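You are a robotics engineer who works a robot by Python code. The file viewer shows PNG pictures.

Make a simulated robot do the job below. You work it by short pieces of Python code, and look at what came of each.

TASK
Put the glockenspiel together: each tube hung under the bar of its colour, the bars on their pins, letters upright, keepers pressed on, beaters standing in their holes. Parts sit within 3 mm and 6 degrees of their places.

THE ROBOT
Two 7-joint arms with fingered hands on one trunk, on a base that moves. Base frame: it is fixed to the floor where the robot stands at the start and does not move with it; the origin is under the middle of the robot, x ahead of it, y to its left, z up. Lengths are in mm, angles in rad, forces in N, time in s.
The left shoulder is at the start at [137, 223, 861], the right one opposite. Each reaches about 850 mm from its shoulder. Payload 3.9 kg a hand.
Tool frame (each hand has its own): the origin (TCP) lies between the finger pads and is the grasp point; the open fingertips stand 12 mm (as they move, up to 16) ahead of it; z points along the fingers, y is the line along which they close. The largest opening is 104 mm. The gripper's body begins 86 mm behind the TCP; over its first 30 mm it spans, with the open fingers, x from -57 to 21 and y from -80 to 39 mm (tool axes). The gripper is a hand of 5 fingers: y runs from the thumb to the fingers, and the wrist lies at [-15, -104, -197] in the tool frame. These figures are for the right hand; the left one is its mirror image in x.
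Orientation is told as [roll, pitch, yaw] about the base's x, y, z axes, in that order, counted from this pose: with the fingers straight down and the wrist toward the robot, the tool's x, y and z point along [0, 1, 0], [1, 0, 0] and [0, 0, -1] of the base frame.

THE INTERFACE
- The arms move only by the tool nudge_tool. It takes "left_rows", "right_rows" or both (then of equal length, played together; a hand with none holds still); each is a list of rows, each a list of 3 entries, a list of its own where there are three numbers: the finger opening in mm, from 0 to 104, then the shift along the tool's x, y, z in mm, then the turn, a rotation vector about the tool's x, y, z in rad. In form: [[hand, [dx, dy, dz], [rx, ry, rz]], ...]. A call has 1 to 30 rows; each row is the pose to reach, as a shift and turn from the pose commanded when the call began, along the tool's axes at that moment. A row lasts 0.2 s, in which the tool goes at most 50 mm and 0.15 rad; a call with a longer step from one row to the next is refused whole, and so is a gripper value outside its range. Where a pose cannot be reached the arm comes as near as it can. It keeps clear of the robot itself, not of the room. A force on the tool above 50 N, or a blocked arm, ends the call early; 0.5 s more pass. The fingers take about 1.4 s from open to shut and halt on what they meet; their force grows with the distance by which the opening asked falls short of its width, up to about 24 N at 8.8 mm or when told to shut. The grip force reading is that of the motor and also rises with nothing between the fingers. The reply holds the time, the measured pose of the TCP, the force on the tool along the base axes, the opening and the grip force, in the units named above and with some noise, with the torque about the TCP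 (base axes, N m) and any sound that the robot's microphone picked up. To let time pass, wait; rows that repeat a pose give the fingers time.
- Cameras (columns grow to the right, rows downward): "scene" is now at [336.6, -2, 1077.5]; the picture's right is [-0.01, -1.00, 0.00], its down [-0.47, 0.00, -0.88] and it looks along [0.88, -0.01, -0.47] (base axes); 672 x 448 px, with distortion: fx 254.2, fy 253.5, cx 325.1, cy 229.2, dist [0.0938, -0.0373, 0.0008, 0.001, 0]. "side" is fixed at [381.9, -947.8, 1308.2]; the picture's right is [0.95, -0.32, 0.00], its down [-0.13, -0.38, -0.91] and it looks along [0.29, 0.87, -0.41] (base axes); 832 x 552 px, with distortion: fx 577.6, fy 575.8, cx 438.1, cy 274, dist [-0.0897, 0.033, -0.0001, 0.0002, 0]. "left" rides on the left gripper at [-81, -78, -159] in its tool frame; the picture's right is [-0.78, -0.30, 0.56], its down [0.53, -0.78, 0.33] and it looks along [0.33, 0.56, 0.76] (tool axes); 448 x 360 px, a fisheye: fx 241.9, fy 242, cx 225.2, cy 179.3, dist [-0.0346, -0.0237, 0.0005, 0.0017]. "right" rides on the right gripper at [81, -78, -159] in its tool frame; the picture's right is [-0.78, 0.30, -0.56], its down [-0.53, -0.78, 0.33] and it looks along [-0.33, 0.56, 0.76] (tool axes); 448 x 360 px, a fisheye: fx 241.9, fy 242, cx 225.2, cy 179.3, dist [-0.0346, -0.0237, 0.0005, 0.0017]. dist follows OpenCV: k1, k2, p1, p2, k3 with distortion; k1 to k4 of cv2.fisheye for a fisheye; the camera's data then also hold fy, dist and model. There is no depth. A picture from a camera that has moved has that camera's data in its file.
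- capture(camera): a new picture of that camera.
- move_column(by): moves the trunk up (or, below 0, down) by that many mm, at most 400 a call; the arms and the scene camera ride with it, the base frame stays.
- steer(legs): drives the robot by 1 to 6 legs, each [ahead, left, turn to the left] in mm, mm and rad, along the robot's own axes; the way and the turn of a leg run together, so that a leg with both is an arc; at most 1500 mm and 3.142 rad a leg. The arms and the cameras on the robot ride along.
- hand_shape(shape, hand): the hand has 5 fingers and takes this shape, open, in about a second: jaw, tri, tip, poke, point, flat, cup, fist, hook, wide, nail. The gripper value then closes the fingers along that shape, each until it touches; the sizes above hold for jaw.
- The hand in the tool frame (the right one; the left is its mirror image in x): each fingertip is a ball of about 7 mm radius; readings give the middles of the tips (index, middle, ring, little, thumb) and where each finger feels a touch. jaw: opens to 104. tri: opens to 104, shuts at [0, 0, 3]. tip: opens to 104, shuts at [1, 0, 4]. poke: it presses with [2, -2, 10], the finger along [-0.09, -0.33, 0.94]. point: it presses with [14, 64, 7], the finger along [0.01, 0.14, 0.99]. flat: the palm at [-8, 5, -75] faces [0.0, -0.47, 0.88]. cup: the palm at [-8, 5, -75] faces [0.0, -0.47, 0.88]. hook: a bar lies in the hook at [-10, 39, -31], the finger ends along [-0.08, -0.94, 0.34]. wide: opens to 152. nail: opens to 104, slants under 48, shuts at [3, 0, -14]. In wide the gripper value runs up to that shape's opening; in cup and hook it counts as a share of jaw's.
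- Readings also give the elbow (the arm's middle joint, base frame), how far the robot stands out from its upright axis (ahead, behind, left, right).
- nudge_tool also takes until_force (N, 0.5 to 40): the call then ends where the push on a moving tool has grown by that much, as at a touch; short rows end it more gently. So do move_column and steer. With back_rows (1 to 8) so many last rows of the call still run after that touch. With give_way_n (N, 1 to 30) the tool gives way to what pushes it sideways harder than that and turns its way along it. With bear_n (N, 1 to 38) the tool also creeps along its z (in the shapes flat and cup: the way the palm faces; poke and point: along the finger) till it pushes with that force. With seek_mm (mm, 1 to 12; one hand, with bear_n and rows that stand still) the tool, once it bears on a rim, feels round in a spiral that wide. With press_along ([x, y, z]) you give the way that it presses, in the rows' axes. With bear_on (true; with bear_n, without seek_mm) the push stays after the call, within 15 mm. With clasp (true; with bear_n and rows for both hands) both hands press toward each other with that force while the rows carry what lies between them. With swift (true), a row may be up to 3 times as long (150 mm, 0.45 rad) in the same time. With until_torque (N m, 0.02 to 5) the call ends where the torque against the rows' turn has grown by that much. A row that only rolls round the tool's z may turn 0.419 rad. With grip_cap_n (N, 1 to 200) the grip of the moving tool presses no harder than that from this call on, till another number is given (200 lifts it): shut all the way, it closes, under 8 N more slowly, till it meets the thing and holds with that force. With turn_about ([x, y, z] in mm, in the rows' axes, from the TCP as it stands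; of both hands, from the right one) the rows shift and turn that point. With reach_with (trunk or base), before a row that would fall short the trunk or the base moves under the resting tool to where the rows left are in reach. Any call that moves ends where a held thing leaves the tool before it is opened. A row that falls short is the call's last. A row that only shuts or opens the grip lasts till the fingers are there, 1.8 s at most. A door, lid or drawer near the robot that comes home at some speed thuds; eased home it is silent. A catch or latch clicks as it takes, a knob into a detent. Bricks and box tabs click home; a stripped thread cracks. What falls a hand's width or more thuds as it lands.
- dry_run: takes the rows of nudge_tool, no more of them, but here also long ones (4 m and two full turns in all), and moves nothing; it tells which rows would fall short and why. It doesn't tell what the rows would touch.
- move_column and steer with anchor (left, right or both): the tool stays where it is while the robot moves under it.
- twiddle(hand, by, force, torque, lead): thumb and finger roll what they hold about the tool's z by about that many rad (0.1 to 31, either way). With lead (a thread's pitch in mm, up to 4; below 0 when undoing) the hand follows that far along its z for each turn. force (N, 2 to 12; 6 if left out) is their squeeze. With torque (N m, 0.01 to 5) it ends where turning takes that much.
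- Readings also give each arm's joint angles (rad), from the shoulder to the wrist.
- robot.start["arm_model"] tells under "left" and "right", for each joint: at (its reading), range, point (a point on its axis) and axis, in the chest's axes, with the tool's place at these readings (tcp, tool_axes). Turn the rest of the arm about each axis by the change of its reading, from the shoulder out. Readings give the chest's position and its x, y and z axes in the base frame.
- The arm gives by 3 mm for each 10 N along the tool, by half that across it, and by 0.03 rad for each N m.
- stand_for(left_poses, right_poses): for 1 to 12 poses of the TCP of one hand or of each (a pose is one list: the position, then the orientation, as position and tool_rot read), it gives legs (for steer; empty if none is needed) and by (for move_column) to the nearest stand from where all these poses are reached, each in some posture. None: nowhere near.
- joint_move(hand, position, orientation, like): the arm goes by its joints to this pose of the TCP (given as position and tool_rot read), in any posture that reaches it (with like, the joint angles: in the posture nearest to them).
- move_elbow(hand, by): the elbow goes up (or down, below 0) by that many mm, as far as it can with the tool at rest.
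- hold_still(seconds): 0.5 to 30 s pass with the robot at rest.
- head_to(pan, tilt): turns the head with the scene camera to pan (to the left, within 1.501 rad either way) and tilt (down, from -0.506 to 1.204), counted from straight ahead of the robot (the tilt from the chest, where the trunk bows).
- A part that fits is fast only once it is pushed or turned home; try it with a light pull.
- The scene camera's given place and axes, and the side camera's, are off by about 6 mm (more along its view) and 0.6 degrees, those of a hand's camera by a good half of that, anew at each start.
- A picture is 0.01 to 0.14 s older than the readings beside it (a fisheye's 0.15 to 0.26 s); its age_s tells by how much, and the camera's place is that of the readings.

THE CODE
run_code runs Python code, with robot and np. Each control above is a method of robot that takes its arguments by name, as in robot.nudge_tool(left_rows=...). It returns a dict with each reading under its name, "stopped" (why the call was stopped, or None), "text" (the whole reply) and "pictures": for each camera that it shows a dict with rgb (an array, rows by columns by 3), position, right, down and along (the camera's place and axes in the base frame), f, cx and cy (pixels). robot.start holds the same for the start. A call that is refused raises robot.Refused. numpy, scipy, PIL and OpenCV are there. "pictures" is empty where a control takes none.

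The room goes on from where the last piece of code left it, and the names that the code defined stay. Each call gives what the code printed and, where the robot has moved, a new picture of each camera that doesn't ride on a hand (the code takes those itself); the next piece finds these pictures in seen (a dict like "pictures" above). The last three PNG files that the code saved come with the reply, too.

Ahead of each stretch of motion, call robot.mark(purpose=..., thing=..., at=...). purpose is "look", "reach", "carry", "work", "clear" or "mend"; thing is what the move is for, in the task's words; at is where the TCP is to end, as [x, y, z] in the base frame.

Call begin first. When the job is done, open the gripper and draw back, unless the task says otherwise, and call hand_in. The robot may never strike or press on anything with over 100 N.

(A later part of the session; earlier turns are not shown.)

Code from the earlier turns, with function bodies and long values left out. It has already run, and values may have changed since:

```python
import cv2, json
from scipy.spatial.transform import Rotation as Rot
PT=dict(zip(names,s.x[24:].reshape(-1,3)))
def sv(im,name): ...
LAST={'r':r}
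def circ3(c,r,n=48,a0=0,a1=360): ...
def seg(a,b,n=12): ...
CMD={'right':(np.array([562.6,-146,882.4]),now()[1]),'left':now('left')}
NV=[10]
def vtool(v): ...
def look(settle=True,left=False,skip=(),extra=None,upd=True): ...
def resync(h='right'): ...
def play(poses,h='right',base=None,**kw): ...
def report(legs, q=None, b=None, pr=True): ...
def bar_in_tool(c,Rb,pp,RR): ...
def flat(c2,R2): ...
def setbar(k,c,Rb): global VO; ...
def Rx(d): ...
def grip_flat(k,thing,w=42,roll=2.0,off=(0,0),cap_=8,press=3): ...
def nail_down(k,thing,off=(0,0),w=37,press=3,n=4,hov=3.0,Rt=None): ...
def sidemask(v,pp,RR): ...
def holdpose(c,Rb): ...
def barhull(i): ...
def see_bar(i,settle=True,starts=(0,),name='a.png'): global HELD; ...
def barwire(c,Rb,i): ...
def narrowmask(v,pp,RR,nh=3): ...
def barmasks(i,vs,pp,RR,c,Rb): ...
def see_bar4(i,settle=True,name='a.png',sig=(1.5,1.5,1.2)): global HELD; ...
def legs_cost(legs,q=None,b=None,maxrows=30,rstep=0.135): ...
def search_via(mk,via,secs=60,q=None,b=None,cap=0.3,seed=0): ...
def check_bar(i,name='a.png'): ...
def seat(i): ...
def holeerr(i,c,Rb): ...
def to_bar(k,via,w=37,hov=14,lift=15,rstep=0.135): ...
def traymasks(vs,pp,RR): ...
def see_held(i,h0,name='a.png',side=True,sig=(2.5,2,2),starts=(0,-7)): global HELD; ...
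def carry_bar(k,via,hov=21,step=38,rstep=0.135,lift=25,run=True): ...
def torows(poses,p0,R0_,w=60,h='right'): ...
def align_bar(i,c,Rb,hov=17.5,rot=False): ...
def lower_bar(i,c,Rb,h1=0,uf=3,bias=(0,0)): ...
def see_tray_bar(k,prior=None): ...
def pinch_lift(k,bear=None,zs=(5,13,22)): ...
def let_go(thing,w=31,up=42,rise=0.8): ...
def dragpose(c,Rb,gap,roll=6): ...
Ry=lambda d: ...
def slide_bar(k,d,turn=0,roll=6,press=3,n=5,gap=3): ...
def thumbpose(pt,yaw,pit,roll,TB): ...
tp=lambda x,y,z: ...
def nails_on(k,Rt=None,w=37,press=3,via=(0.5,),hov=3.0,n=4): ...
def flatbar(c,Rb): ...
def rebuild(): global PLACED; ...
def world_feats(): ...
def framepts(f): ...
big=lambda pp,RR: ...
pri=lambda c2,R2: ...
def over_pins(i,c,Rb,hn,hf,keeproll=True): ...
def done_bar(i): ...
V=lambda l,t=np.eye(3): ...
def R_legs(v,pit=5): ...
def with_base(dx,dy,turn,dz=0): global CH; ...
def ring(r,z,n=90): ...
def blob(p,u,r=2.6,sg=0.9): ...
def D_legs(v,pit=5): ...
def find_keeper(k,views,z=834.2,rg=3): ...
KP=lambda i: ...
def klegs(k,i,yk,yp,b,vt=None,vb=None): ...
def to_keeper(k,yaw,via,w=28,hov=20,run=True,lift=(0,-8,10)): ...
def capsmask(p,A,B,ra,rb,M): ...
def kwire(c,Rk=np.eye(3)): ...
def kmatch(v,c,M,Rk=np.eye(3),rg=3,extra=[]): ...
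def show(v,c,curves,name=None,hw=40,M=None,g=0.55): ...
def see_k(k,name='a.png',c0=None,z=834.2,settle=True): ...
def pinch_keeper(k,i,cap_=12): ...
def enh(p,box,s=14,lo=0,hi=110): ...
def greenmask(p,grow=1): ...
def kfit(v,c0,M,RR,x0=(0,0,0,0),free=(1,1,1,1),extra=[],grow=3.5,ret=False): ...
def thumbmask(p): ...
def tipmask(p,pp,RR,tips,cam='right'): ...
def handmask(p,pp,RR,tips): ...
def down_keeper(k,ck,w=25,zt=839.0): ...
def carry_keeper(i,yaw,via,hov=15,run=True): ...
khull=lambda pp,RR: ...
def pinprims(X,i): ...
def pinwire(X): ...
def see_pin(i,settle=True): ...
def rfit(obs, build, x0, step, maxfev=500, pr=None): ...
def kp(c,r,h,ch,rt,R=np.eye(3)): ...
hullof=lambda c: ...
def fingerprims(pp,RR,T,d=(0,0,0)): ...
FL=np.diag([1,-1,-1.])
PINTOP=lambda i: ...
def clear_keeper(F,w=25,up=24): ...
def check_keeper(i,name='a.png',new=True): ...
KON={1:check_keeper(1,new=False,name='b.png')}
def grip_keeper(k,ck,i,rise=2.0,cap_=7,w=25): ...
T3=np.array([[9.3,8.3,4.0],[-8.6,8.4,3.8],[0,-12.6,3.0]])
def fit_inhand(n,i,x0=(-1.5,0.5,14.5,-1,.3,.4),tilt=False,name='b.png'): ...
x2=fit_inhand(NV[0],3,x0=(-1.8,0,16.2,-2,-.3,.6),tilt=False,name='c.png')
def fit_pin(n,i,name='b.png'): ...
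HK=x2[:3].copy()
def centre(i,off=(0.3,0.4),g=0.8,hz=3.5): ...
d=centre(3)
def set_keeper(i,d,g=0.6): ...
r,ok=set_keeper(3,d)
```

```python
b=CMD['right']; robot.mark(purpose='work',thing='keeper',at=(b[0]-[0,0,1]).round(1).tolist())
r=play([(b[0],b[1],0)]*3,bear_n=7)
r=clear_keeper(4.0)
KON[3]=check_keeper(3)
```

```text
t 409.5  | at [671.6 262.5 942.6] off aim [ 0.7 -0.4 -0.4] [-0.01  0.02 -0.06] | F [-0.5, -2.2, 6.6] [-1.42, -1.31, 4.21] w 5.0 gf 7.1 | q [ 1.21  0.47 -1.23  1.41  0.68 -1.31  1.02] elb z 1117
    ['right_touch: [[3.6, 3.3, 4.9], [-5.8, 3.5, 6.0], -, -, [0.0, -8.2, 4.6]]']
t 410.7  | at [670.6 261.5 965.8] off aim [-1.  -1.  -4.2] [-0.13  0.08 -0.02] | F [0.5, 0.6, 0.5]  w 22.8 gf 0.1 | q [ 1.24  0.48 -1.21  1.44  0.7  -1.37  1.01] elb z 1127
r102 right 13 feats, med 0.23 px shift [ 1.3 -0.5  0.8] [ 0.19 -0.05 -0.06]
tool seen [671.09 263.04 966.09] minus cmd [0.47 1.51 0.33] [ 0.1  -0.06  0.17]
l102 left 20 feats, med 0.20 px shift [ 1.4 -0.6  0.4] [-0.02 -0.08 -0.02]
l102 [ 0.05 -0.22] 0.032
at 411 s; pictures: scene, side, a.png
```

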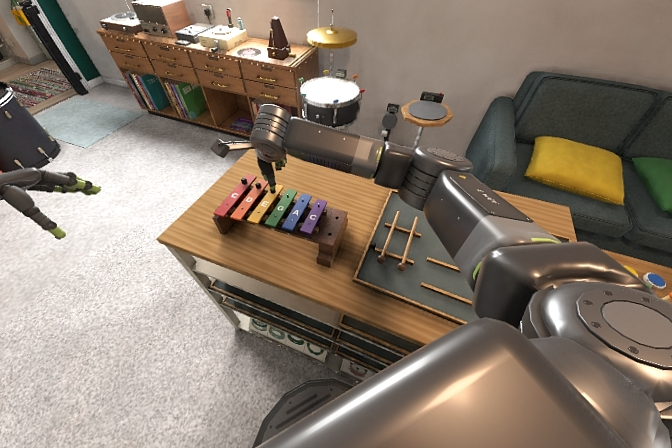

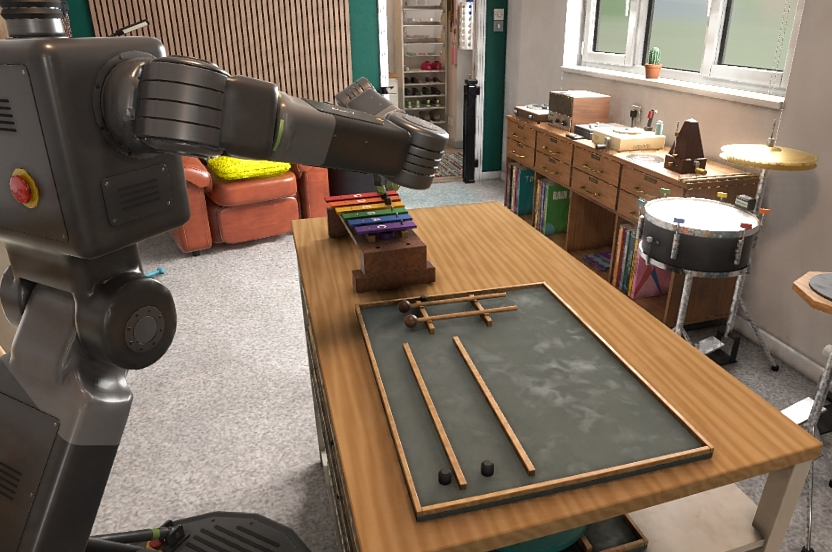

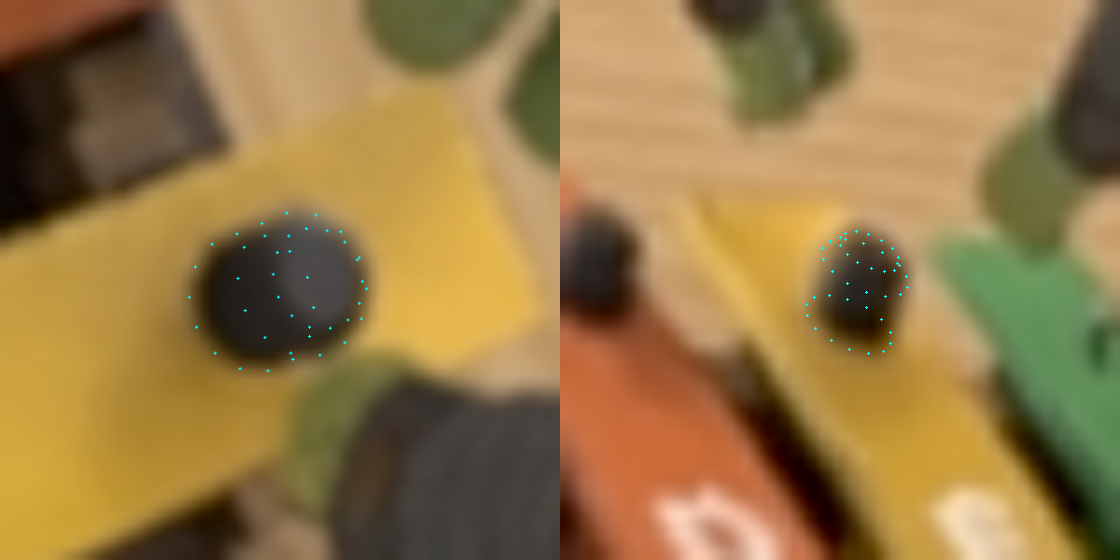

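```python
print({k:np.round(PT[k],1).tolist() for k in PT if not k.startswith('k')})
CH=(np.array(r['chest position']),np.array(r['chest axes']).T); b=CMD['right']
for yk in(-100,-70,-45,-20,0,20):
    yp=40; f=lambda t:yp+(yk-yp)*t
    L=klegs('k5',4,yk,yp,b,vt=[(730,60,980,f(.25)),(760,-230,945,f(.55)),(690,-430,915,f(.85))],vb=[(690,-430,915,f(.85)),(760,-230,950,f(.55)),(730,40,985,f(.25))])
    print(yk,yp); report(L)
```

```text
{'D1': [843.0, -202.6, 832.6], 'D2': [837.0, -291.0, 832.6], 'R1': [773.1, -265.2, 832.6], 'A1': [721.0, -229.9, 832.6], 'A2': [728.7, -301.9, 832.6], 'b1': [613.6, -75.9, 843.2], 'b2': [609.6, -130.7, 842.8], 't1': [803.0, -88.0, 843.5], 't2': [798.8, -143.0, 843.6], 'tP': [565.8, -115.4, 868.3], 'tG': [562.8, -146.6, 881.5], 'tY': [821.0, -431.2, 891.7], 'tR': [638.3, -257.8, 908.8], 'tO': [620.7, -315.0, 900.1], 'tB': [553.2, -236.0, 875.7], 'Gf': [778.2, -471.3, 832.8], 'Gn': [701.5, -474.7, 832.9], 'Ef': [654.5, -373.9, 841.9], 'En': [571.1, -368.6, 841.9], 'Pf': [613.5, -442.3, 836.0], 'R2': [767.3, -359.0, 832.6], 'Pn': [547.8, -438.2, 844.9], 'bhF': [661.6, 66.3, 902.3], 'bhN': [601.6, 65.9, 902.3], 'h6': [631.2, 121.0, 902.3], 'h5': [630.9, 168.0, 902.3], 'h4': [630.6, 215.1, 902.3], 'h3': [630.3, 262.1, 902.3], 'h2': [629.9, 309.2, 902.3], 'h1': [629.6, 356.2, 902.3], 'n1': [582.7, 355.9, 917.7], 'f1': [676.6, 356.5, 917.7], 'n2': [585.6, 308.9, 917.7], 'f2': [674.3, 309.5, 917.7], 'n3': [588.4, 261.9, 917.7], 'f3': [672.1, 262.4, 917.7], 'n4': [592.2, 214.8, 917.7], 'f4': [668.9, 215.3, 917.7], 'n5': [594.7, 167.8, 917.7], 'f5': [667.1, 168.3, 917.7], 'n6': [598.0, 120.8, 917.7], 'f6': [664.4, 121.2, 917.7], 'c5a': [566.1, 182.7, 924.6], 'c5b': [566.4, 152.7, 924.6], 'c5c': [697.3, 184.0, 924.6], 'c5d': [697.6, 154.0, 924.6], 'c3a':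 [554.9, 276.7, 924.6], 'c3b': [554.8, 246.7, 924.6], 'c3c': [706.5, 276.2, 924.6], 'c3d': [706.4, 246.2, 924.6], 'c6a': [571.6, 135.8, 924.6], 'c6b': [571.5, 105.8, 924.6], 'c6c': [691.9, 135.5, 924.6], 'c6d': [691.8, 105.5, 924.6], 'c4a': [561.2, 228.4, 924.6], 'c4b': [561.5, 198.4, 924.6], 'c4c': [700.2, 229.8, 924.6], 'c4d': [700.5, 199.8, 924.6], 'c1a': [544.7, 369.6, 924.6], 'c1b': [544.8, 339.6, 924.6], 'c1c': [714.8, 370.1, 924.6], 'c1d': [714.9, 340.1, 924.6], 'c2a': [549.4, 322.5, 924.6], 'c2b': [549.9, 292.5, 924.6], 'c2c': [710.0, 325.1, 924.6], 'c2d': [710.5, 295.1, 924.6]}
-100 40
  k5 to    rows 24 err 0.0 margin 0.14 (j7) maxstep 0.11 elbow z 1126..1320 end 1307 q [ 0.73  2.01 -1.71  2.07  1.12 -1.21  2.87]
  down     rows  1 err 0.0 margin 0.10 (j7) maxstep 0.00 elbow z 1294..1294 end 1294 q [ 0.73  1.95 -1.75  2.04  1.1  -1.18  2.9 ]
  carry    rows 25 err 0.0 margin 0.12 (j7) maxstep 0.11 elbow z 1111..1316 end 1111 q [ 1.16  0.61 -1.17  1.61  0.68 -1.38  1.03]
  set      rows  1 err 0.0 margin 0.62 (j6) maxstep 0.00 elbow z 1114..1114 end 1114 q [ 1.18  0.61 -1.17  1.62  0.69 -1.39  1.03]
-70 40
  k5 to    rows 23 err 0.0 margin 0.27 (j4) maxstep 0.13 elbow z 1127..1333 end 1317 q [ 0.81  2.1  -1.89  2.2   0.66 -1.08  2.67]
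  down     rows  1 err 0.0 margin 0.28 (j7) maxstep 0.00 elbow z 1302..1302 end 1302 q [ 0.82  2.03 -1.94  2.17  0.62 -1.07  2.72]
  carry    rows 23 err 0.0 margin 0.28 (j4) maxstep 0.13 elbow z 1110..1330 end 1110 q [ 1.16  0.61 -1.17  1.61  0.68 -1.38  1.03]
  set      rows  1 err 0.0 margin 0.62 (j6) maxstep 0.00 elbow z 1113..1113 end 1113 q [ 1.17  0.61 -1.17  1.62  0.69 -1.39  1.03]
-45 40
  k5 to    rows 23 err 0.0 margin 0.25 (j4) maxstep 0.13 elbow z 1127..1335 end 1312 q [ 1.01  2.24 -2.1   2.23  0.3  -0.9   2.37]
  down     rows  1 err 0.0 margin 0.32 (j4) maxstep 0.00 elbow z 1296..1296 end 1296 q [ 1.05  2.18 -2.18  2.19  0.25 -0.91  2.41]
  carry    rows 23 err 0.0 margin 0.26 (j4) maxstep 0.14 elbow z 1108..1334 end 1108 q [ 1.15  0.61 -1.16  1.61  0.68 -1.38  1.02]
  set      rows  1 err 0.0 margin 0.61 (j6) maxstep 0.00 elbow z 1111..1111 end 1111 q [ 1.17  0.61 -1.16  1.62  0.69 -1.4   1.02]
-20 40
  k5 to    rows 23 err 0.0 margin 0.10 (j2) maxstep 0.13 elbow z 1127..1329 end 1285 q [ 1.25  2.45 -2.21  2.17  0.19 -0.58  1.81]
  down     rows  1 err 0.0 margin 0.13 (j2) maxstep 0.00 elbow z 1265..1265 end 1265 q [ 1.33  2.43 -2.28  2.13  0.15 -0.59  1.81]
  carry    rows 23 err 0.0 margin 0.11 (j2) maxstep 0.13 elbow z 1106..1331 end 1106 q [ 1.14  0.6  -1.14  1.61  0.67 -1.39  1.02]
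  set      rows  1 err 0.0 margin 0.60 (j6) maxstep 0.00 elbow z 1109..1109 end 1109 q [ 1.15  0.6  -1.14  1.62  0.68 -1.4   1.01]
0 40
  k5 to    rows 23 err 0.0 margin 0.04 (j2) maxstep 0.13 elbow z 1127..1330 end 1276 q [ 1.31  2.52 -2.21  2.07  0.4  -0.27  1.24]
  down     rows  1 err 0.0 margin 0.05 (j2) maxstep 0.00 elbow z 1255..1255 end 1255 q [ 1.39  2.51 -2.27  2.03  0.37 -0.28  1.23]
  carry    rows 23 err 0.0 margin 0.04 (j2) maxstep 0.13 elbow z 1105..1331 end 1105 q [ 1.14  0.6  -1.14  1.61  0.67 -1.39  1.01]
  set      rows  1 err 0.0 margin 0.60 (j6) maxstep 0.00 elbow z 1108..1108 end 1108 q [ 1.15  0.6  -1.13  1.62  0.68 -1.4   1.01]
20 40
  k5 to    rows 23 err 0.0 margin 0.19 (j2) maxstep 0.15 elbow z 1127..1364 end 1320 q [ 1.05  2.37 -2.21  1.95  1.06  0.17  0.47]
  down     rows  1 err 0.0 margin 0.21 (j2) maxstep 0.00 elbow z 1298..1298 end 1298 q [ 1.15  2.36 -2.28  1.91  1.06  0.14  0.43]
  carry    rows 23 err 0.0 margin 0.19 (j2) maxstep 0.15 elbow z 1109..1365 end 1109 q [ 1.16  0.61 -1.16  1.61  0.68 -1.38  1.03]
  set      rows  1 err 0.0 margin 0.61 (j6) maxstep 0.00 elbow z 1112..1112 end 1112 q [ 1.17  0.61 -1.16  1.62  0.69 -1.39  1.02]
at 411 s; pictures: none, as the robot has not moved
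```

```python
yk=-35; yp=40; f=lambda t:yp+(yk-yp)*t
via=[(735,60,980,f(.25)),(765,-230,945,f(.55)),(700,-435,915,f(.87))]
r=to_keeper('k5',yk,via,w=21,hov=18)
ck=see_k('k5')
v=LAST['v']; show(v,ck,[seg([520,-511,833.4],[700,-520,833.4]),seg([564,-490,836.8],[570,-400,836.8])],'b.png',hw=90)
```

```text
k5       rows 23 err 0.0 margin 0.23 (j2) maxstep 0.14 elbow z 1127..1332 end 1302 q [ 1.12  2.31 -2.17  2.22  0.2  -0.8   2.18]
23 every row is in reach
t 416.3  | at [ 595.8 -480.6  856.4] off aim [-3.  -0.2 -0.7] [-0.08  0.05  0.05] | F [0.1, -0.5, -0.5]  w 23.1 gf 0.0 | q [ 1.13  2.33 -2.18  2.23  0.2  -0.81  2.17] elb z 1302
r103 right 1 feats, med 0.10 px shift [ 1.5  0.4 -0.4] [ 0.02 -0.01  0.01]
tool seen [ 597.1  -479.03  856.44] minus cmd [-1.72  1.33 -0.66] [-0.07  0.12  0.09]
keeper [ 599.1 -480.4  834.2] cost 0.089 in tool [ 0.07  2.44 22.24]
at 417 s; pictures: scene, side, a.png, b.png
```

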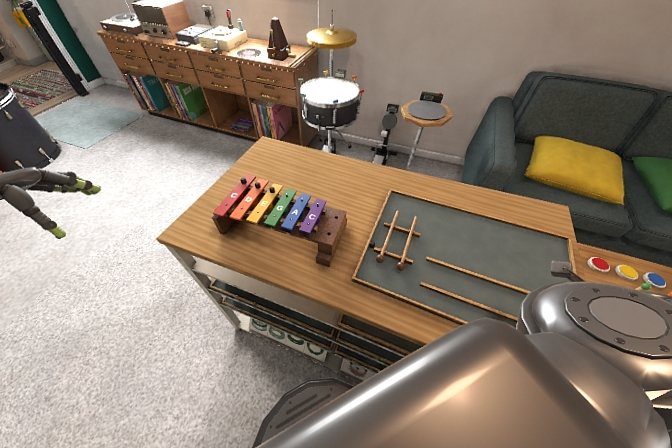

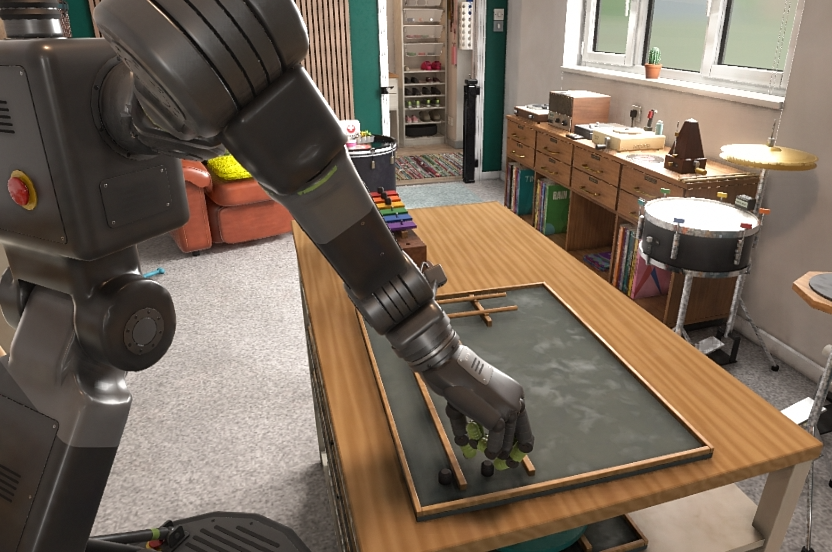

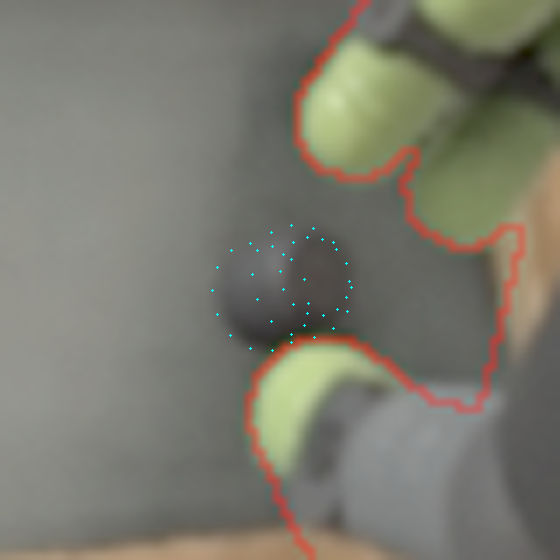

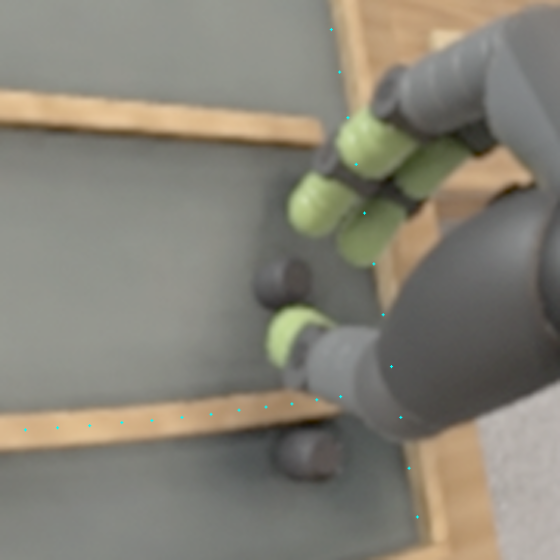

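```python
V103=LAST['v']
r=grip_keeper('k5',ck,4,rise=1.0,w=21)
v=look(extra=khull); pp,RR=vtool(v); kb=pp+RR@HK
sv(np.hstack([show(v,kb,kwire(kb-RR[:,2]*6.75,RR@np.diag([1,-1,-1.])),hw=30,g=0.8),show(v,kb,[],hw=30,g=0.8)]),'a.png'); show(v,PT['k6'],[],'b.png',hw=50);
```

```text
t 418.6 STOP stopped in row 4 (right hand): the force on the tool changed by as much as was asked; the commanded pose now l | at [ 598.7 -481.9  840.1] off aim [-0.4 -3.1  1.5] [-0.03  0.15 -0.02] | F [-0.2, 0.7, 1.4]  w 20.3 gf 0.0 | q [ 1.18  2.29 -2.24  2.19  0.17 -0.81  2.19] elb z 1288
    ['right_touch: [-, -, -, -, [4.6, -20.7, 11.9]]']
t 420.8  | at [ 599.6 -479.4  840.5] off aim [ 1.   2.5 -0.6] [ 0.02 -0.16  0.09] | F [1.3, 0.0, -0.8] [0.18, -0.03, 0.34] w 5.6 gf 5.4 | q [ 1.18  2.29 -2.24  2.19  0.17 -0.82  2.19] elb z 1288
    ['right_touch: [[5.8, 7.3, 3.5], [-4.7, 8.4, 4.8], -, -, [-1.2, -4.7, 3.5]]']
[[8.9, 10.3, 4.3], [-8.3, 9.8, 3.3], [-24.6, -5.8, -62.6], [-36.2, -6.3, -67.6], [-0.1, -11.3, 3.6]] raised 0.4
t 421.9  | at [ 598.3 -479.   873.7] off aim [-0.4  2.9 -1.3] [ 0.07 -0.1  -0.07] | F [0.1, -0.2, -0.9]  w 5.6 gf 5.0 | q [ 1.08  2.36 -2.11  2.26  0.26 -0.8   2.13] elb z 1315
    ['right_touch: [[5.6, 7.3, 3.7], [-5.5, 7.0, 4.1], -, -, [-0.1, -5.4, 2.4]]']
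r104 right 1 feats, med 0.07 px shift [ 0.8  0.3 -0.2] [ 0.01 -0.01  0.  ]
tool seen [ 599.49 -478.2   872.39] minus cmd [ 0.82  3.66 -2.71] [ 0.1  -0.11 -0.06]
at 422 s; pictures: scene, side, a.png, b.png
```

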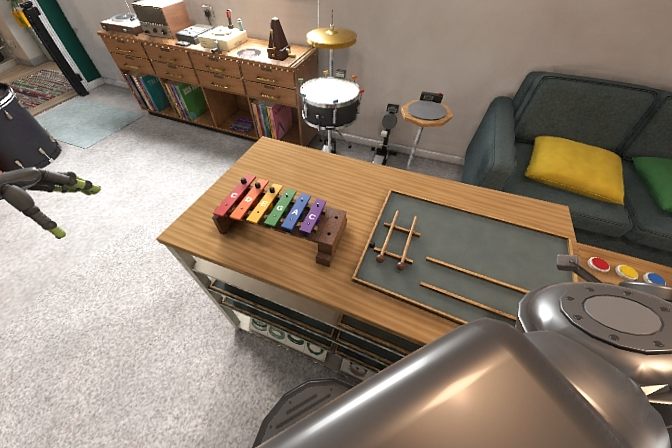

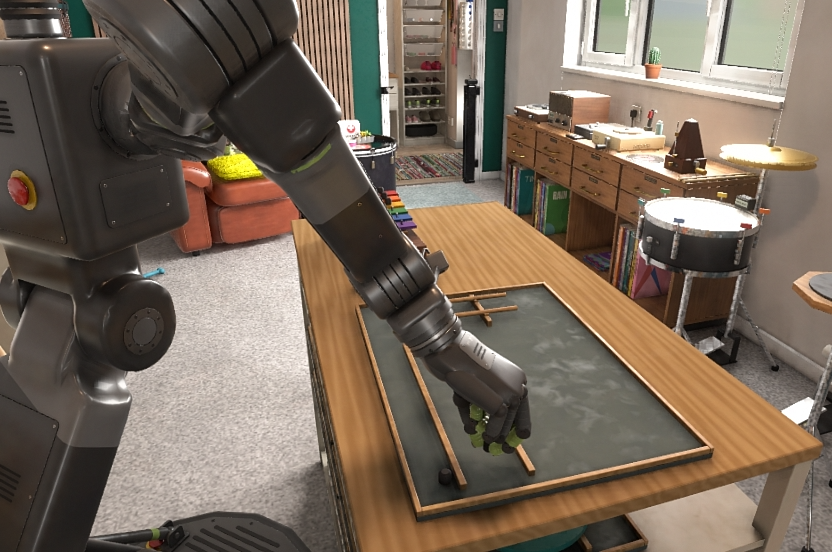

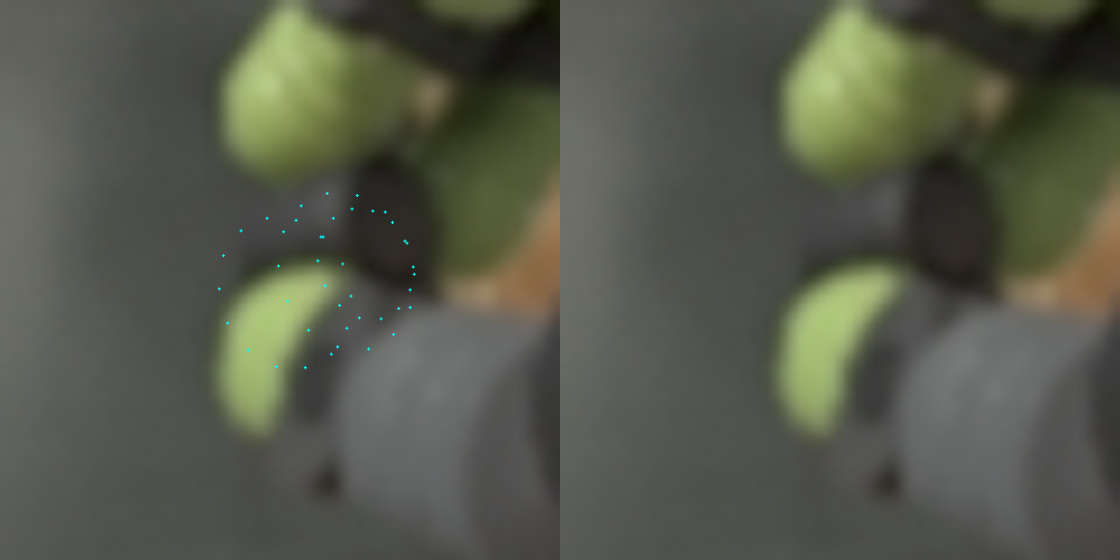

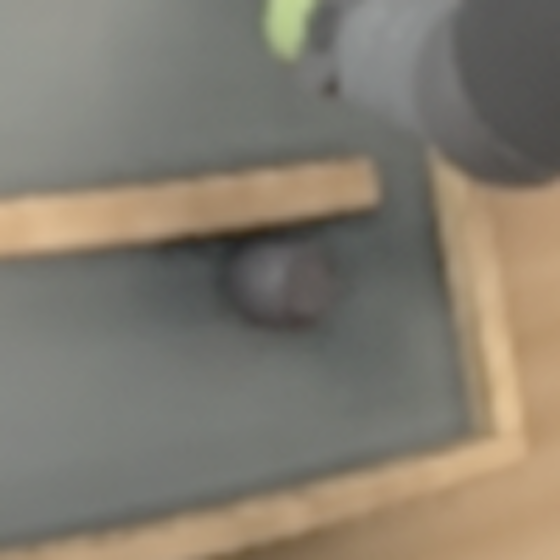

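```python
HK=np.array([-0.7,2.2,13.2])
r=carry_keeper(4,40,[(700,-435,920,f(.87)),(765,-230,950,f(.55)),(735,30,988,f(.25))],hov=13)
d=see_pin(4); x=fit_inhand(NV[0],4,x0=(-0.7,2.2,13.2,-1,2,.4))
```

```text
carry    rows 22 err 0.0 margin 0.21 (j2) maxstep 0.14 elbow z 1111..1335 end 1111 q [ 1.16  0.61 -1.15  1.63  0.68 -1.41  1.02]
22 every row is in reach
t 428.0  | at [666.6 213.7 965.6] off aim [-0.5 -0.5  3.8] [-0.12 -0.33 -0.27] | F [-0.8, 0.5, 0.5]  w 3.8 gf 4.9 | q [ 1.14  0.6  -1.12  1.65  0.66 -1.44  1.02] elb z 1107
    ['right_touch: [[5.5, 6.2, 3.9], [-5.1, 8.5, 5.5], -, -, [-0.4, -3.9, 3.9]]']
r105 right 15 feats, med 0.22 px shift [ 0.4 -1.8  1.1] [ 0.08 -0.11  0.09]
tool seen [666.53 213.33 965.2 ] minus cmd [-0.57 -0.84  3.43] [-0.   -0.23 -0.27]
l105 left 20 feats, med 0.18 px shift [ 1.  -0.7  0.7] [-0.03 -0.13 -0.02]
keeper bottom minus pin top [-0.51 -0.85 16.44]
105 keeper bottom in tool [-2.2   3.32 13.95] fingers off [-1.34  1.77  0.55] [] minus pin [ 1.31 -1.29 15.7 ]
at 428 s; pictures: scene, side, a.png, b.png
```

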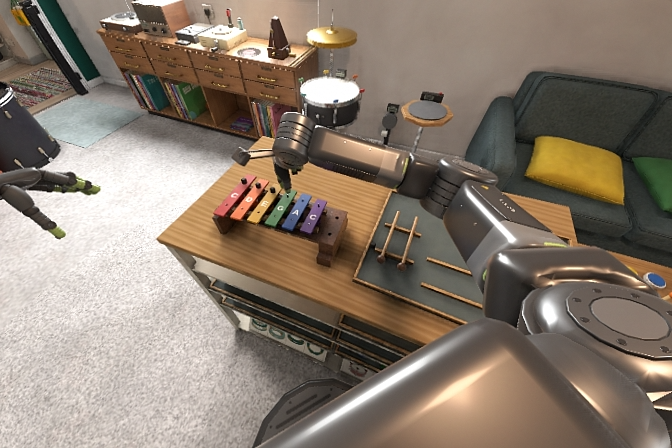

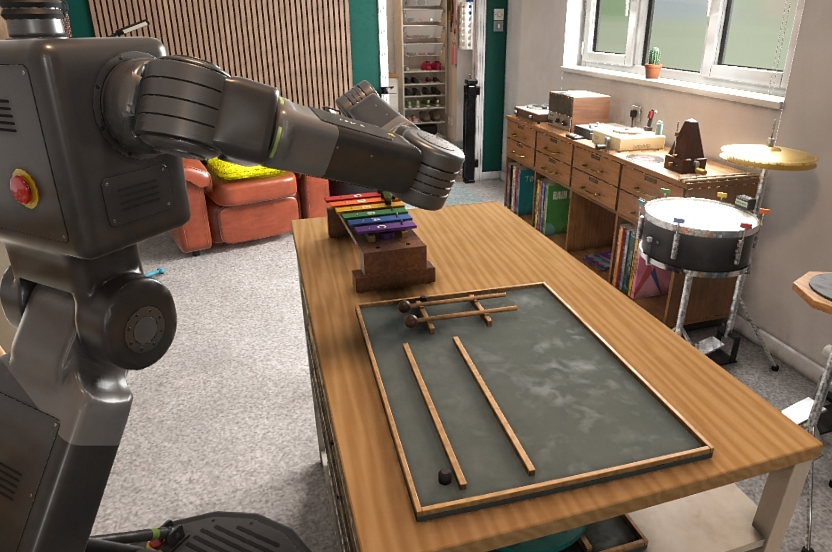

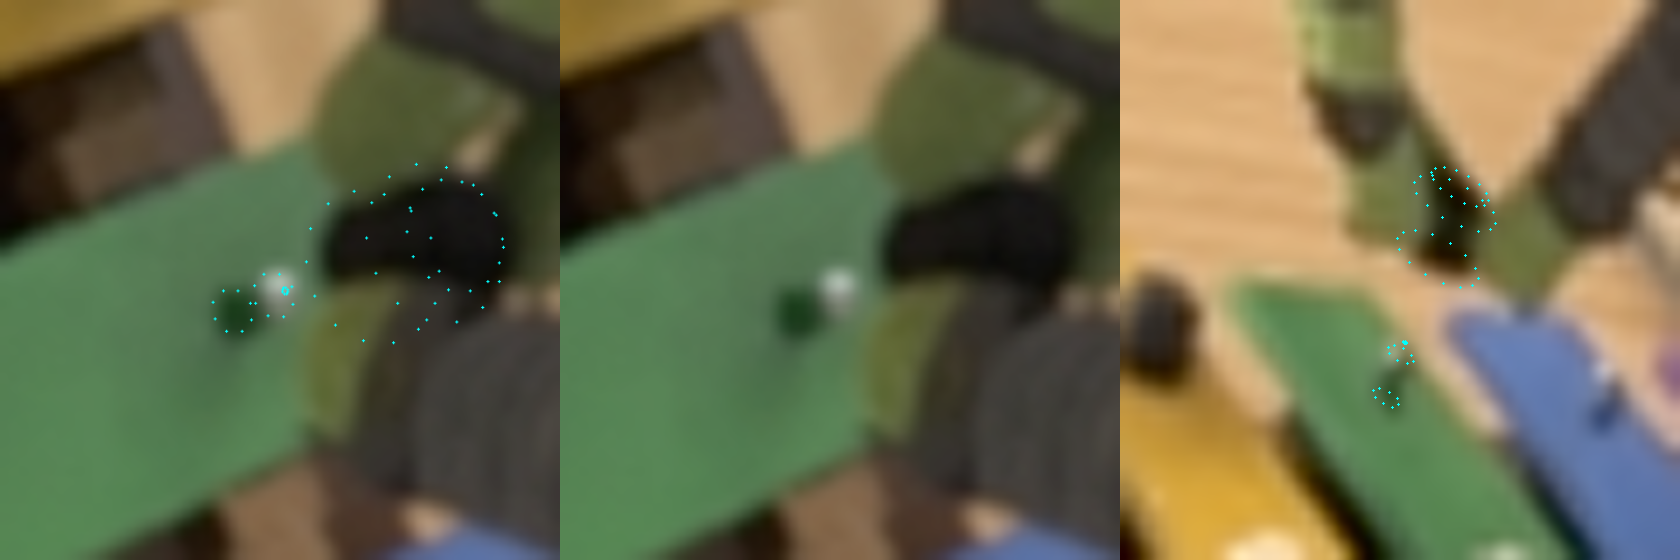

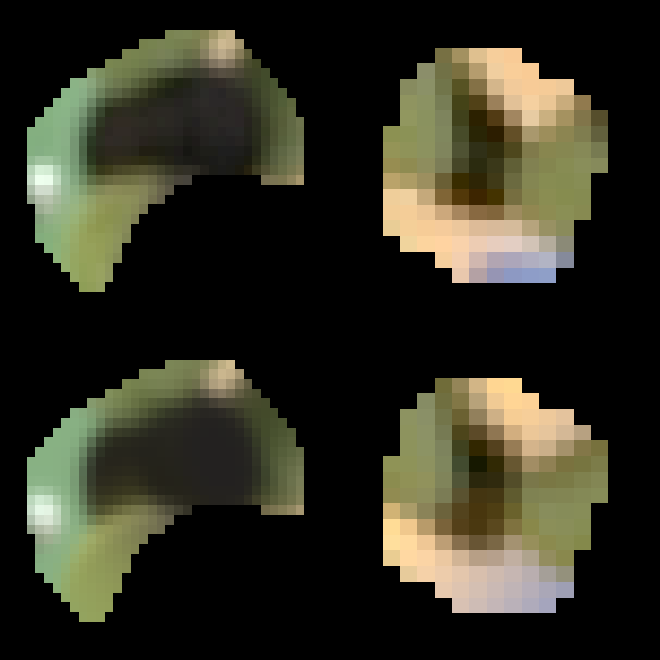

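```python
def fit_inhand2(n,i,f0,z0,name='b.png'):
    vr,vl='r%d'%n,'l%d'%n; pp,RR=vtool(vr); X=PINTOP(i); env=pinprims(X,i)
    def parts(x):
        Rt=Rot.from_rotvec(np.radians([x[4]*4,x[5]*4,0])).as_matrix(); g=np.array([x[0]+0.05+x[7]*.3,x[1]+0.3+x[8]*.3,4.0]); return Rt,g+Rt@[0,0,x[3]-4.0]
    def build(x,v):
        Rt,kb=parts(x); sh=np.array(x[9:12])*0.7 if v==vl else np.zeros(3)
        return kp(pp+sh+RR@kb,7.1,14,3.5,4.6,RR@Rt@FL)+fingerprims(pp+sh,RR,T3,np.array([x[0],x[1],x[2]]))+env
    hull=np.vstack([pp+circ3([f0[0],f0[1]+.3,z],8,12)@RR.T for z in(-1,z0+1)])
    M=np.zeros((360,448),np.uint8); cv2.fillPoly(M,[np.array([(212,232),(216,224),(222,220),(250,222),(250,260),(208,260)])+[0,-int(round(f0[1]*1.0))]],1)
    x0=[f0[0],f0[1],.5,z0,0,0,0,0,0,0,0,0]
    x=rfit([(vr,hull,M>0,3.5),(vl,hull,None,2.5)],build,x0,[.7]*len(x0),pr=lambda x:1.0*((x[2]-.5)**2+(x[4:]**2).sum()),maxfev=900); sv(LAST['kimg'],name)
    kb=parts(x)[1]; print(n,'keeper bottom in tool',kb.round(2),'fingers',x[:3].round(2),'tilt',(x[4:6]*4).round(1),'rest',x[7:].round(2),'minus pin',(pp+RR@kb-PINTOP(i)).round(2)); return kb
kb=fit_inhand2(105,4,(-1.2,2.2),13.0)
print('check on earlier'); fit_inhand2(101,3,(-2,-.3),16,'c.png'); fit_inhand2(95,2,(-1,0),14.4,'d.png');
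```

```text
105 keeper bottom in tool [-1.53  2.99 12.77] fingers [-1.74  2.52  0.53] tilt [-0.7  0.8] rest [ 0.15  0.23  0.18  0.46 -0.26] minus pin [ 0.63 -0.98 16.88]
check on earlier
101 keeper bottom in tool [-2.23 -0.22 16.3 ] fingers [-1.73 -0.08  0.92] tilt [ 1.8 -2.1] rest [-0.39 -0.2  -0.14 -0.02 -0.23] minus pin [0.71 0.06 3.26]
95 keeper bottom in tool [-0.37 -0.01 14.05] fingers [-1.16  0.35 -0.77] tilt [3.6 3.5] rest [ 0.42 -0.13  0.38 -0.35  0.71] minus pin [-0.89  1.04  3.79]
at 428 s; pictures: b.png, c.png, d.png
```

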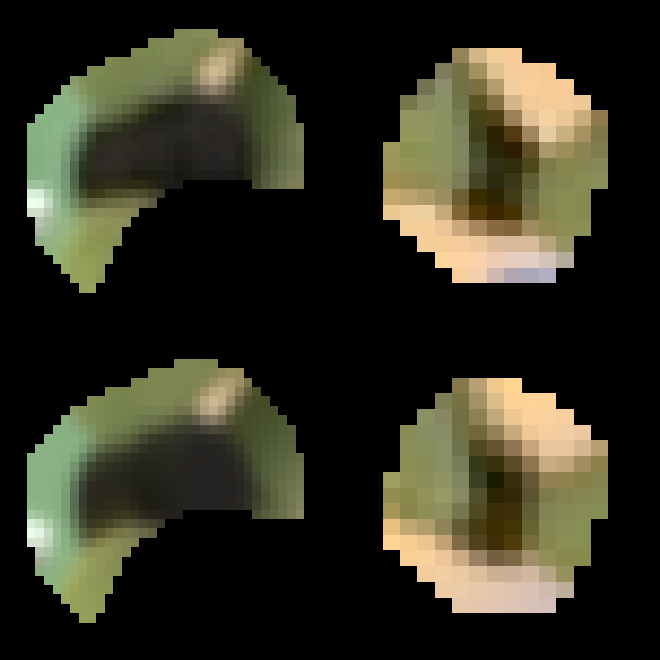

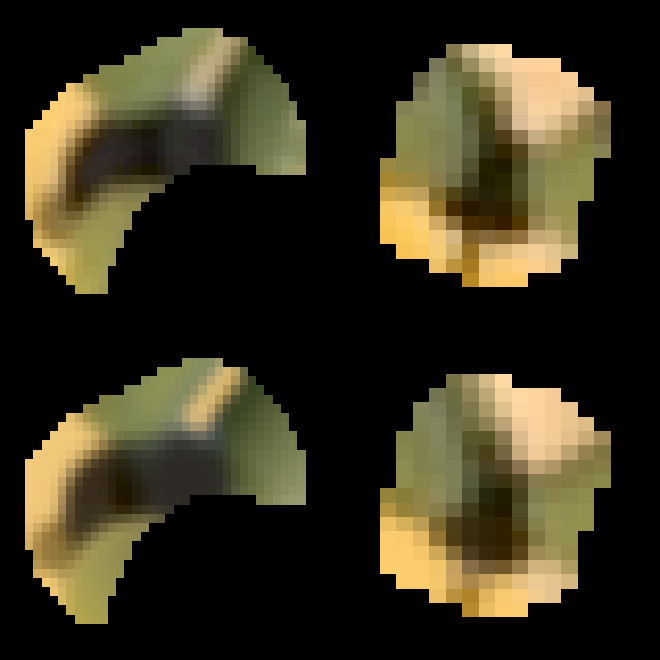

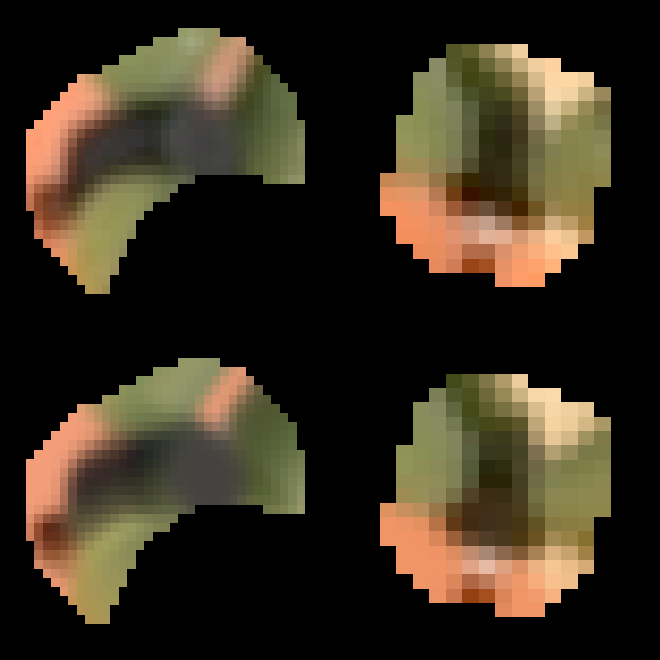

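```python
HK=np.array([-1.5,2.95,12.8])
d=centre(4,off=(0.1,0.3)); print(d)
```

```text
off [ 0.48 -1.29 16.84]
t 429.3  | at [666.8 214.9 951.6] off aim [ 0.6  0.5 -0.3] [-0.09  0.07  0.01] | F [-0.2, -0.1, -0.3]  w 3.8 gf 4.7 | q [ 1.14  0.6  -1.15  1.63  0.65 -1.41  1.03] elb z 1104
    ['right_touch: [[6.5, 6.5, 3.8], [-5.6, 7.7, 3.4], -, -, [0.2, -4.1, 3.5]]']
r106 right 13 feats, med 0.22 px shift [ 1.1 -1.  -0. ] [ 0.16 -0.19  0.08]
tool seen [667.39 214.84 950.75] minus cmd [ 1.24  0.48 -1.1 ] [0.12 0.18 0.08]
l106 left 19 feats, med 0.17 px shift [ 1.3 -0.8  0.7] [-0.04 -0.12 -0.02]
keeper bottom minus pin top [1.4  0.56 2.39]
[1.3  0.26 2.39]
at 430 s; pictures: scene, side, a.png
```

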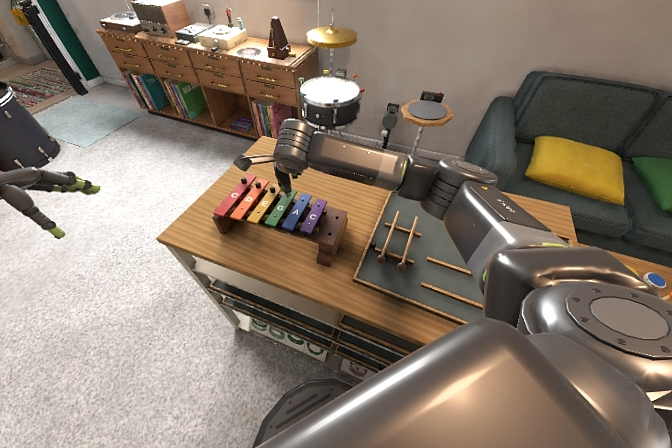

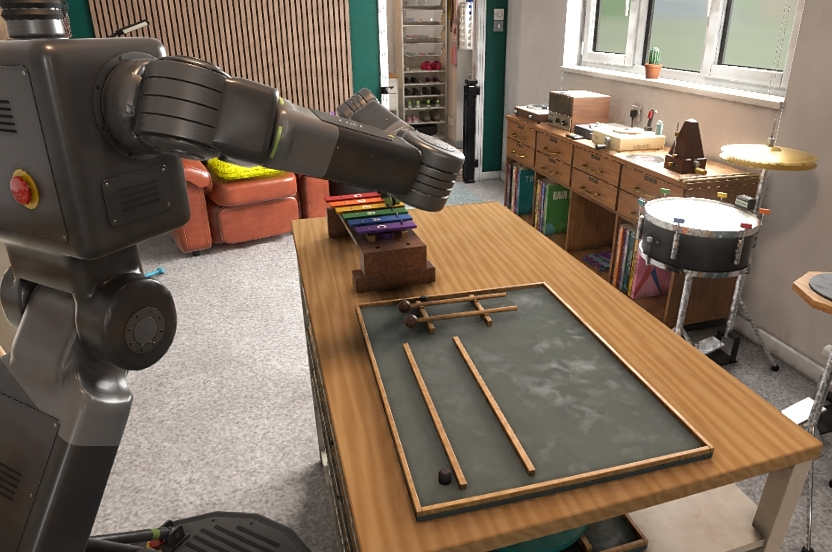

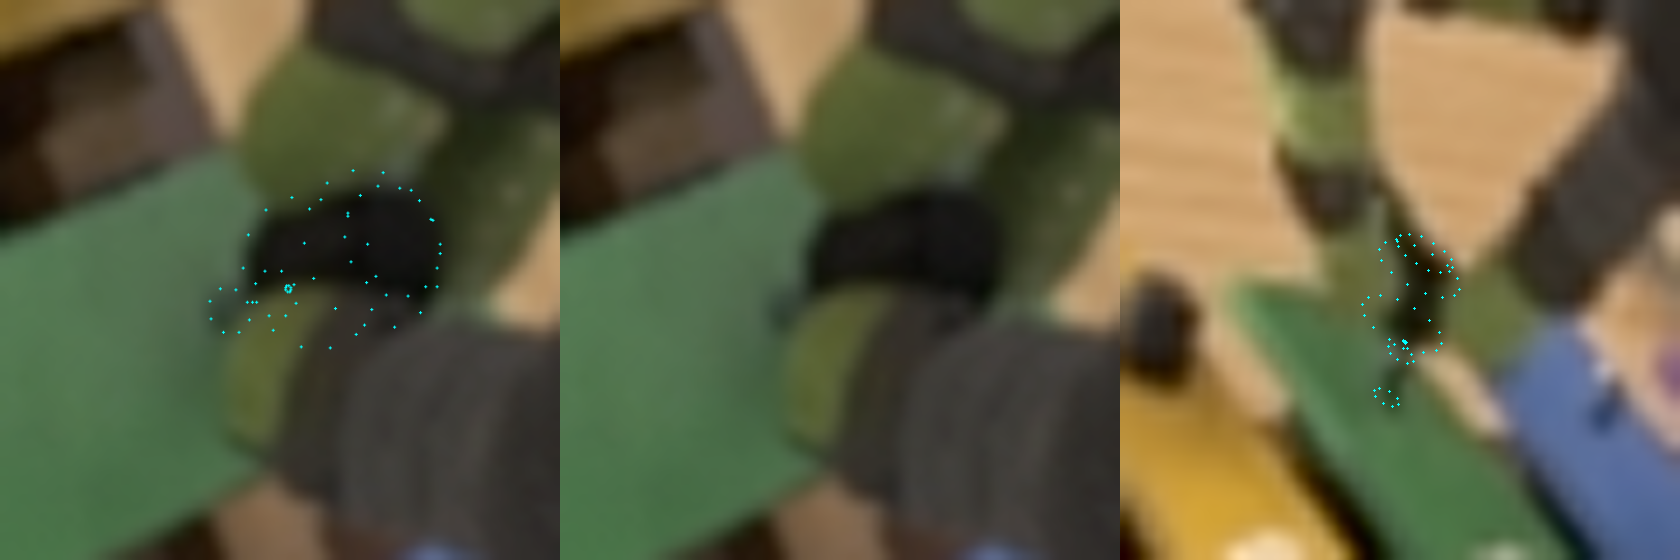

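```python
r,ok=set_keeper(4,d,g=0.7); print(ok)
```

```text
t 431.3  | at [666.7 213.8 938.2] off aim [ 0.2 -0.8  0.8] [-0.31 -0.24  0.03] | F [-1.6, 0.7, 1.3]  w 3.7 gf 4.5 | q [ 1.12  0.6  -1.15  1.63  0.64 -1.39  1.04] elb z 1099
    ['right_touch: [[6.5, 7.6, 3.5], [-5.4, 8.0, 4.6], -, -, [0.3, -4.5, 3.5]]']
depth -9.8
t 432.3  | at [666.9 215.4 937.7] off aim [ 0.2  1.6 -0.5] [ 0.19 -0.06 -0.16] | F [-2.0, -0.4, 6.4] [-1.93, -0.62, 3.98] w 5.7 gf 7.2 | q [ 1.12  0.6  -1.15  1.62  0.63 -1.38  1.04] elb z 1098
    ['right_touch: [[5.4, 6.1, 2.8], [-5.0, 7.1, 4.3], -, -, [1.9, -9.3, 7.3]]']
False
at 432 s; pictures: scene, side
```

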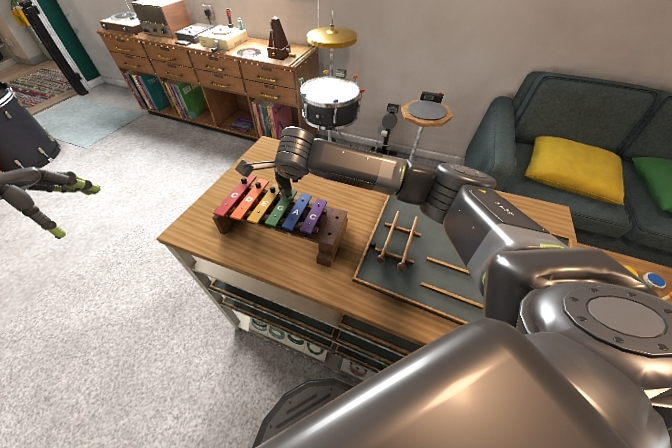

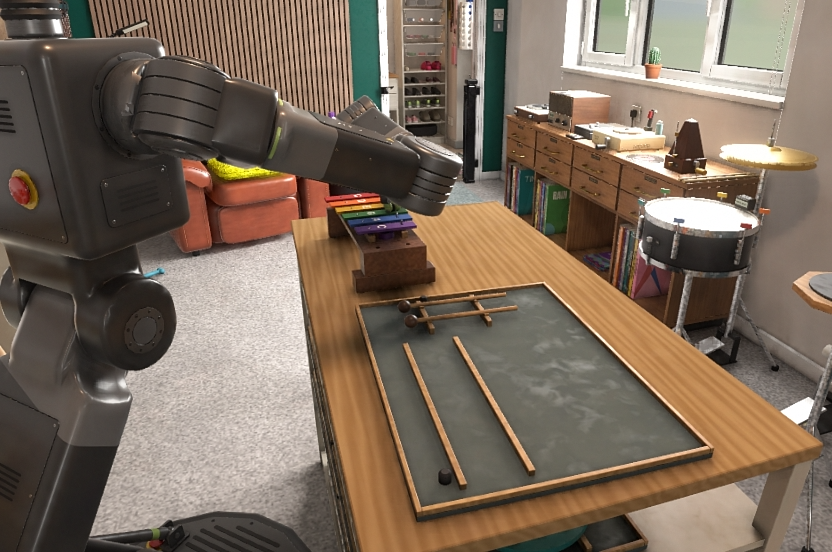

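```python
b=CMD['right']; Rt=b[1]; a=b[0]+Rt@np.array([-0.3,2.4,0]); robot.mark(purpose='work',thing='keeper',at=[a[0].round(1),a[1].round(1),947.0])
r=play([(b[0]+[0,0,3],Rt,14),(a+[0,0,4+6],Rt,14),(a+[0,0,4+11],Rt,14)])
resync(); b=CMD['right']; print(b[0])
```

```text
t 433.4  | at [670.  215.  948.5] off aim [ 1.1 -1.7 -4.2] [-0.14 -0.04  0.05] | F [-0.7, 0.7, -0.3]  w 12.0 gf 0.1 | q [ 1.13  0.6  -1.14  1.62  0.65 -1.4   1.03] elb z 1105
[669.98 214.99 948.5 ]
at 433 s; pictures: scene, side
```

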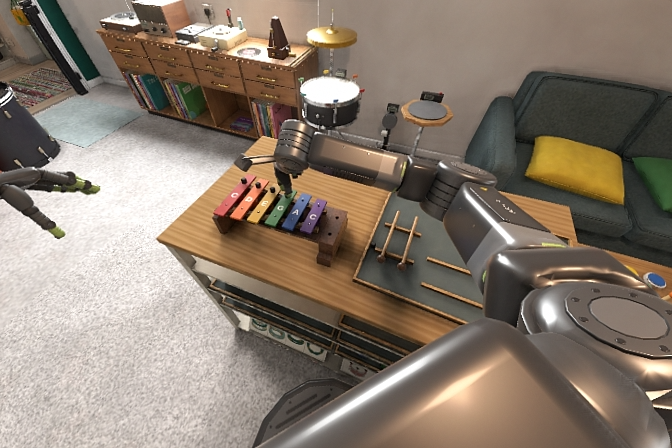

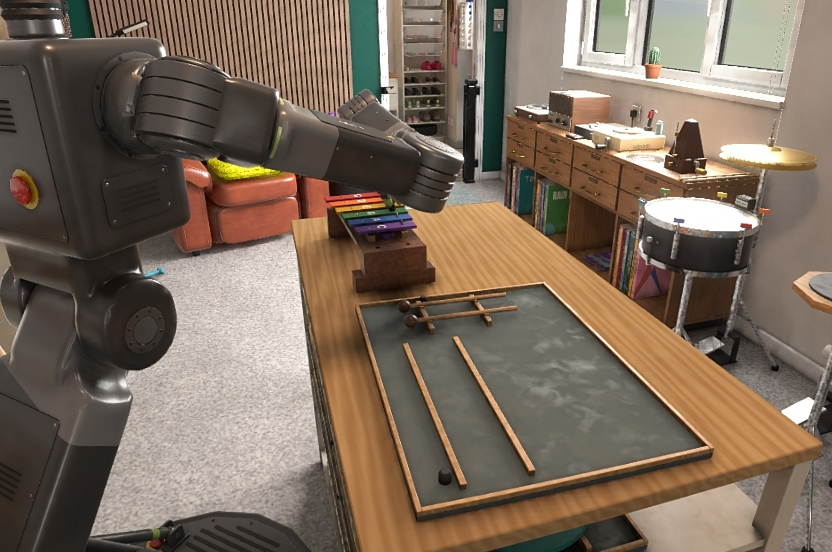

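```python
b=CMD['right']; print('keeper axis in tool',(b[1].T@(PINTOP(4)-b[0])).round(1))
a=b[0]+[-0.6,0.6,0]
r=play([(a,b[1],0)]*2,grip_cap_n=10)
b=CMD['right']; r=play([(b[0],b[1],0)]*6,bear_n=8)
```

```text
keeper axis in tool [ 0.6 -0.6 12.9]
t 434.8  | at [669.  216.1 949.7] off aim [-0.4  0.5  1.2] [-0.01  0.12  0.03] | F [-0.5, -0.1, 0.6]  w 0.5 gf 5.0 | q [ 1.14  0.6  -1.14  1.62  0.65 -1.4   1.03] elb z 1103
    ['right_touch: [-, [-4.1, 3.3, 10.0], -, -, -]']
t 436.1  | at [669.7 215.1 949.1] off aim [ 0.4 -0.5  0.6] [ 0.08  0.03 -0.05] | F [-0.1, -3.2, 8.6] [0.14, -2.46, 6.55] w 0.0 gf 10.0 | q [ 1.13  0.6  -1.14  1.62  0.65 -1.4   1.03] elb z 1106
    ['right_touch: [-, [-5.3, 3.0, 10.6], -, -, [1.3, -6.5, 8.0]]', 'heard: snap']
at 436 s; pictures: scene, side
```

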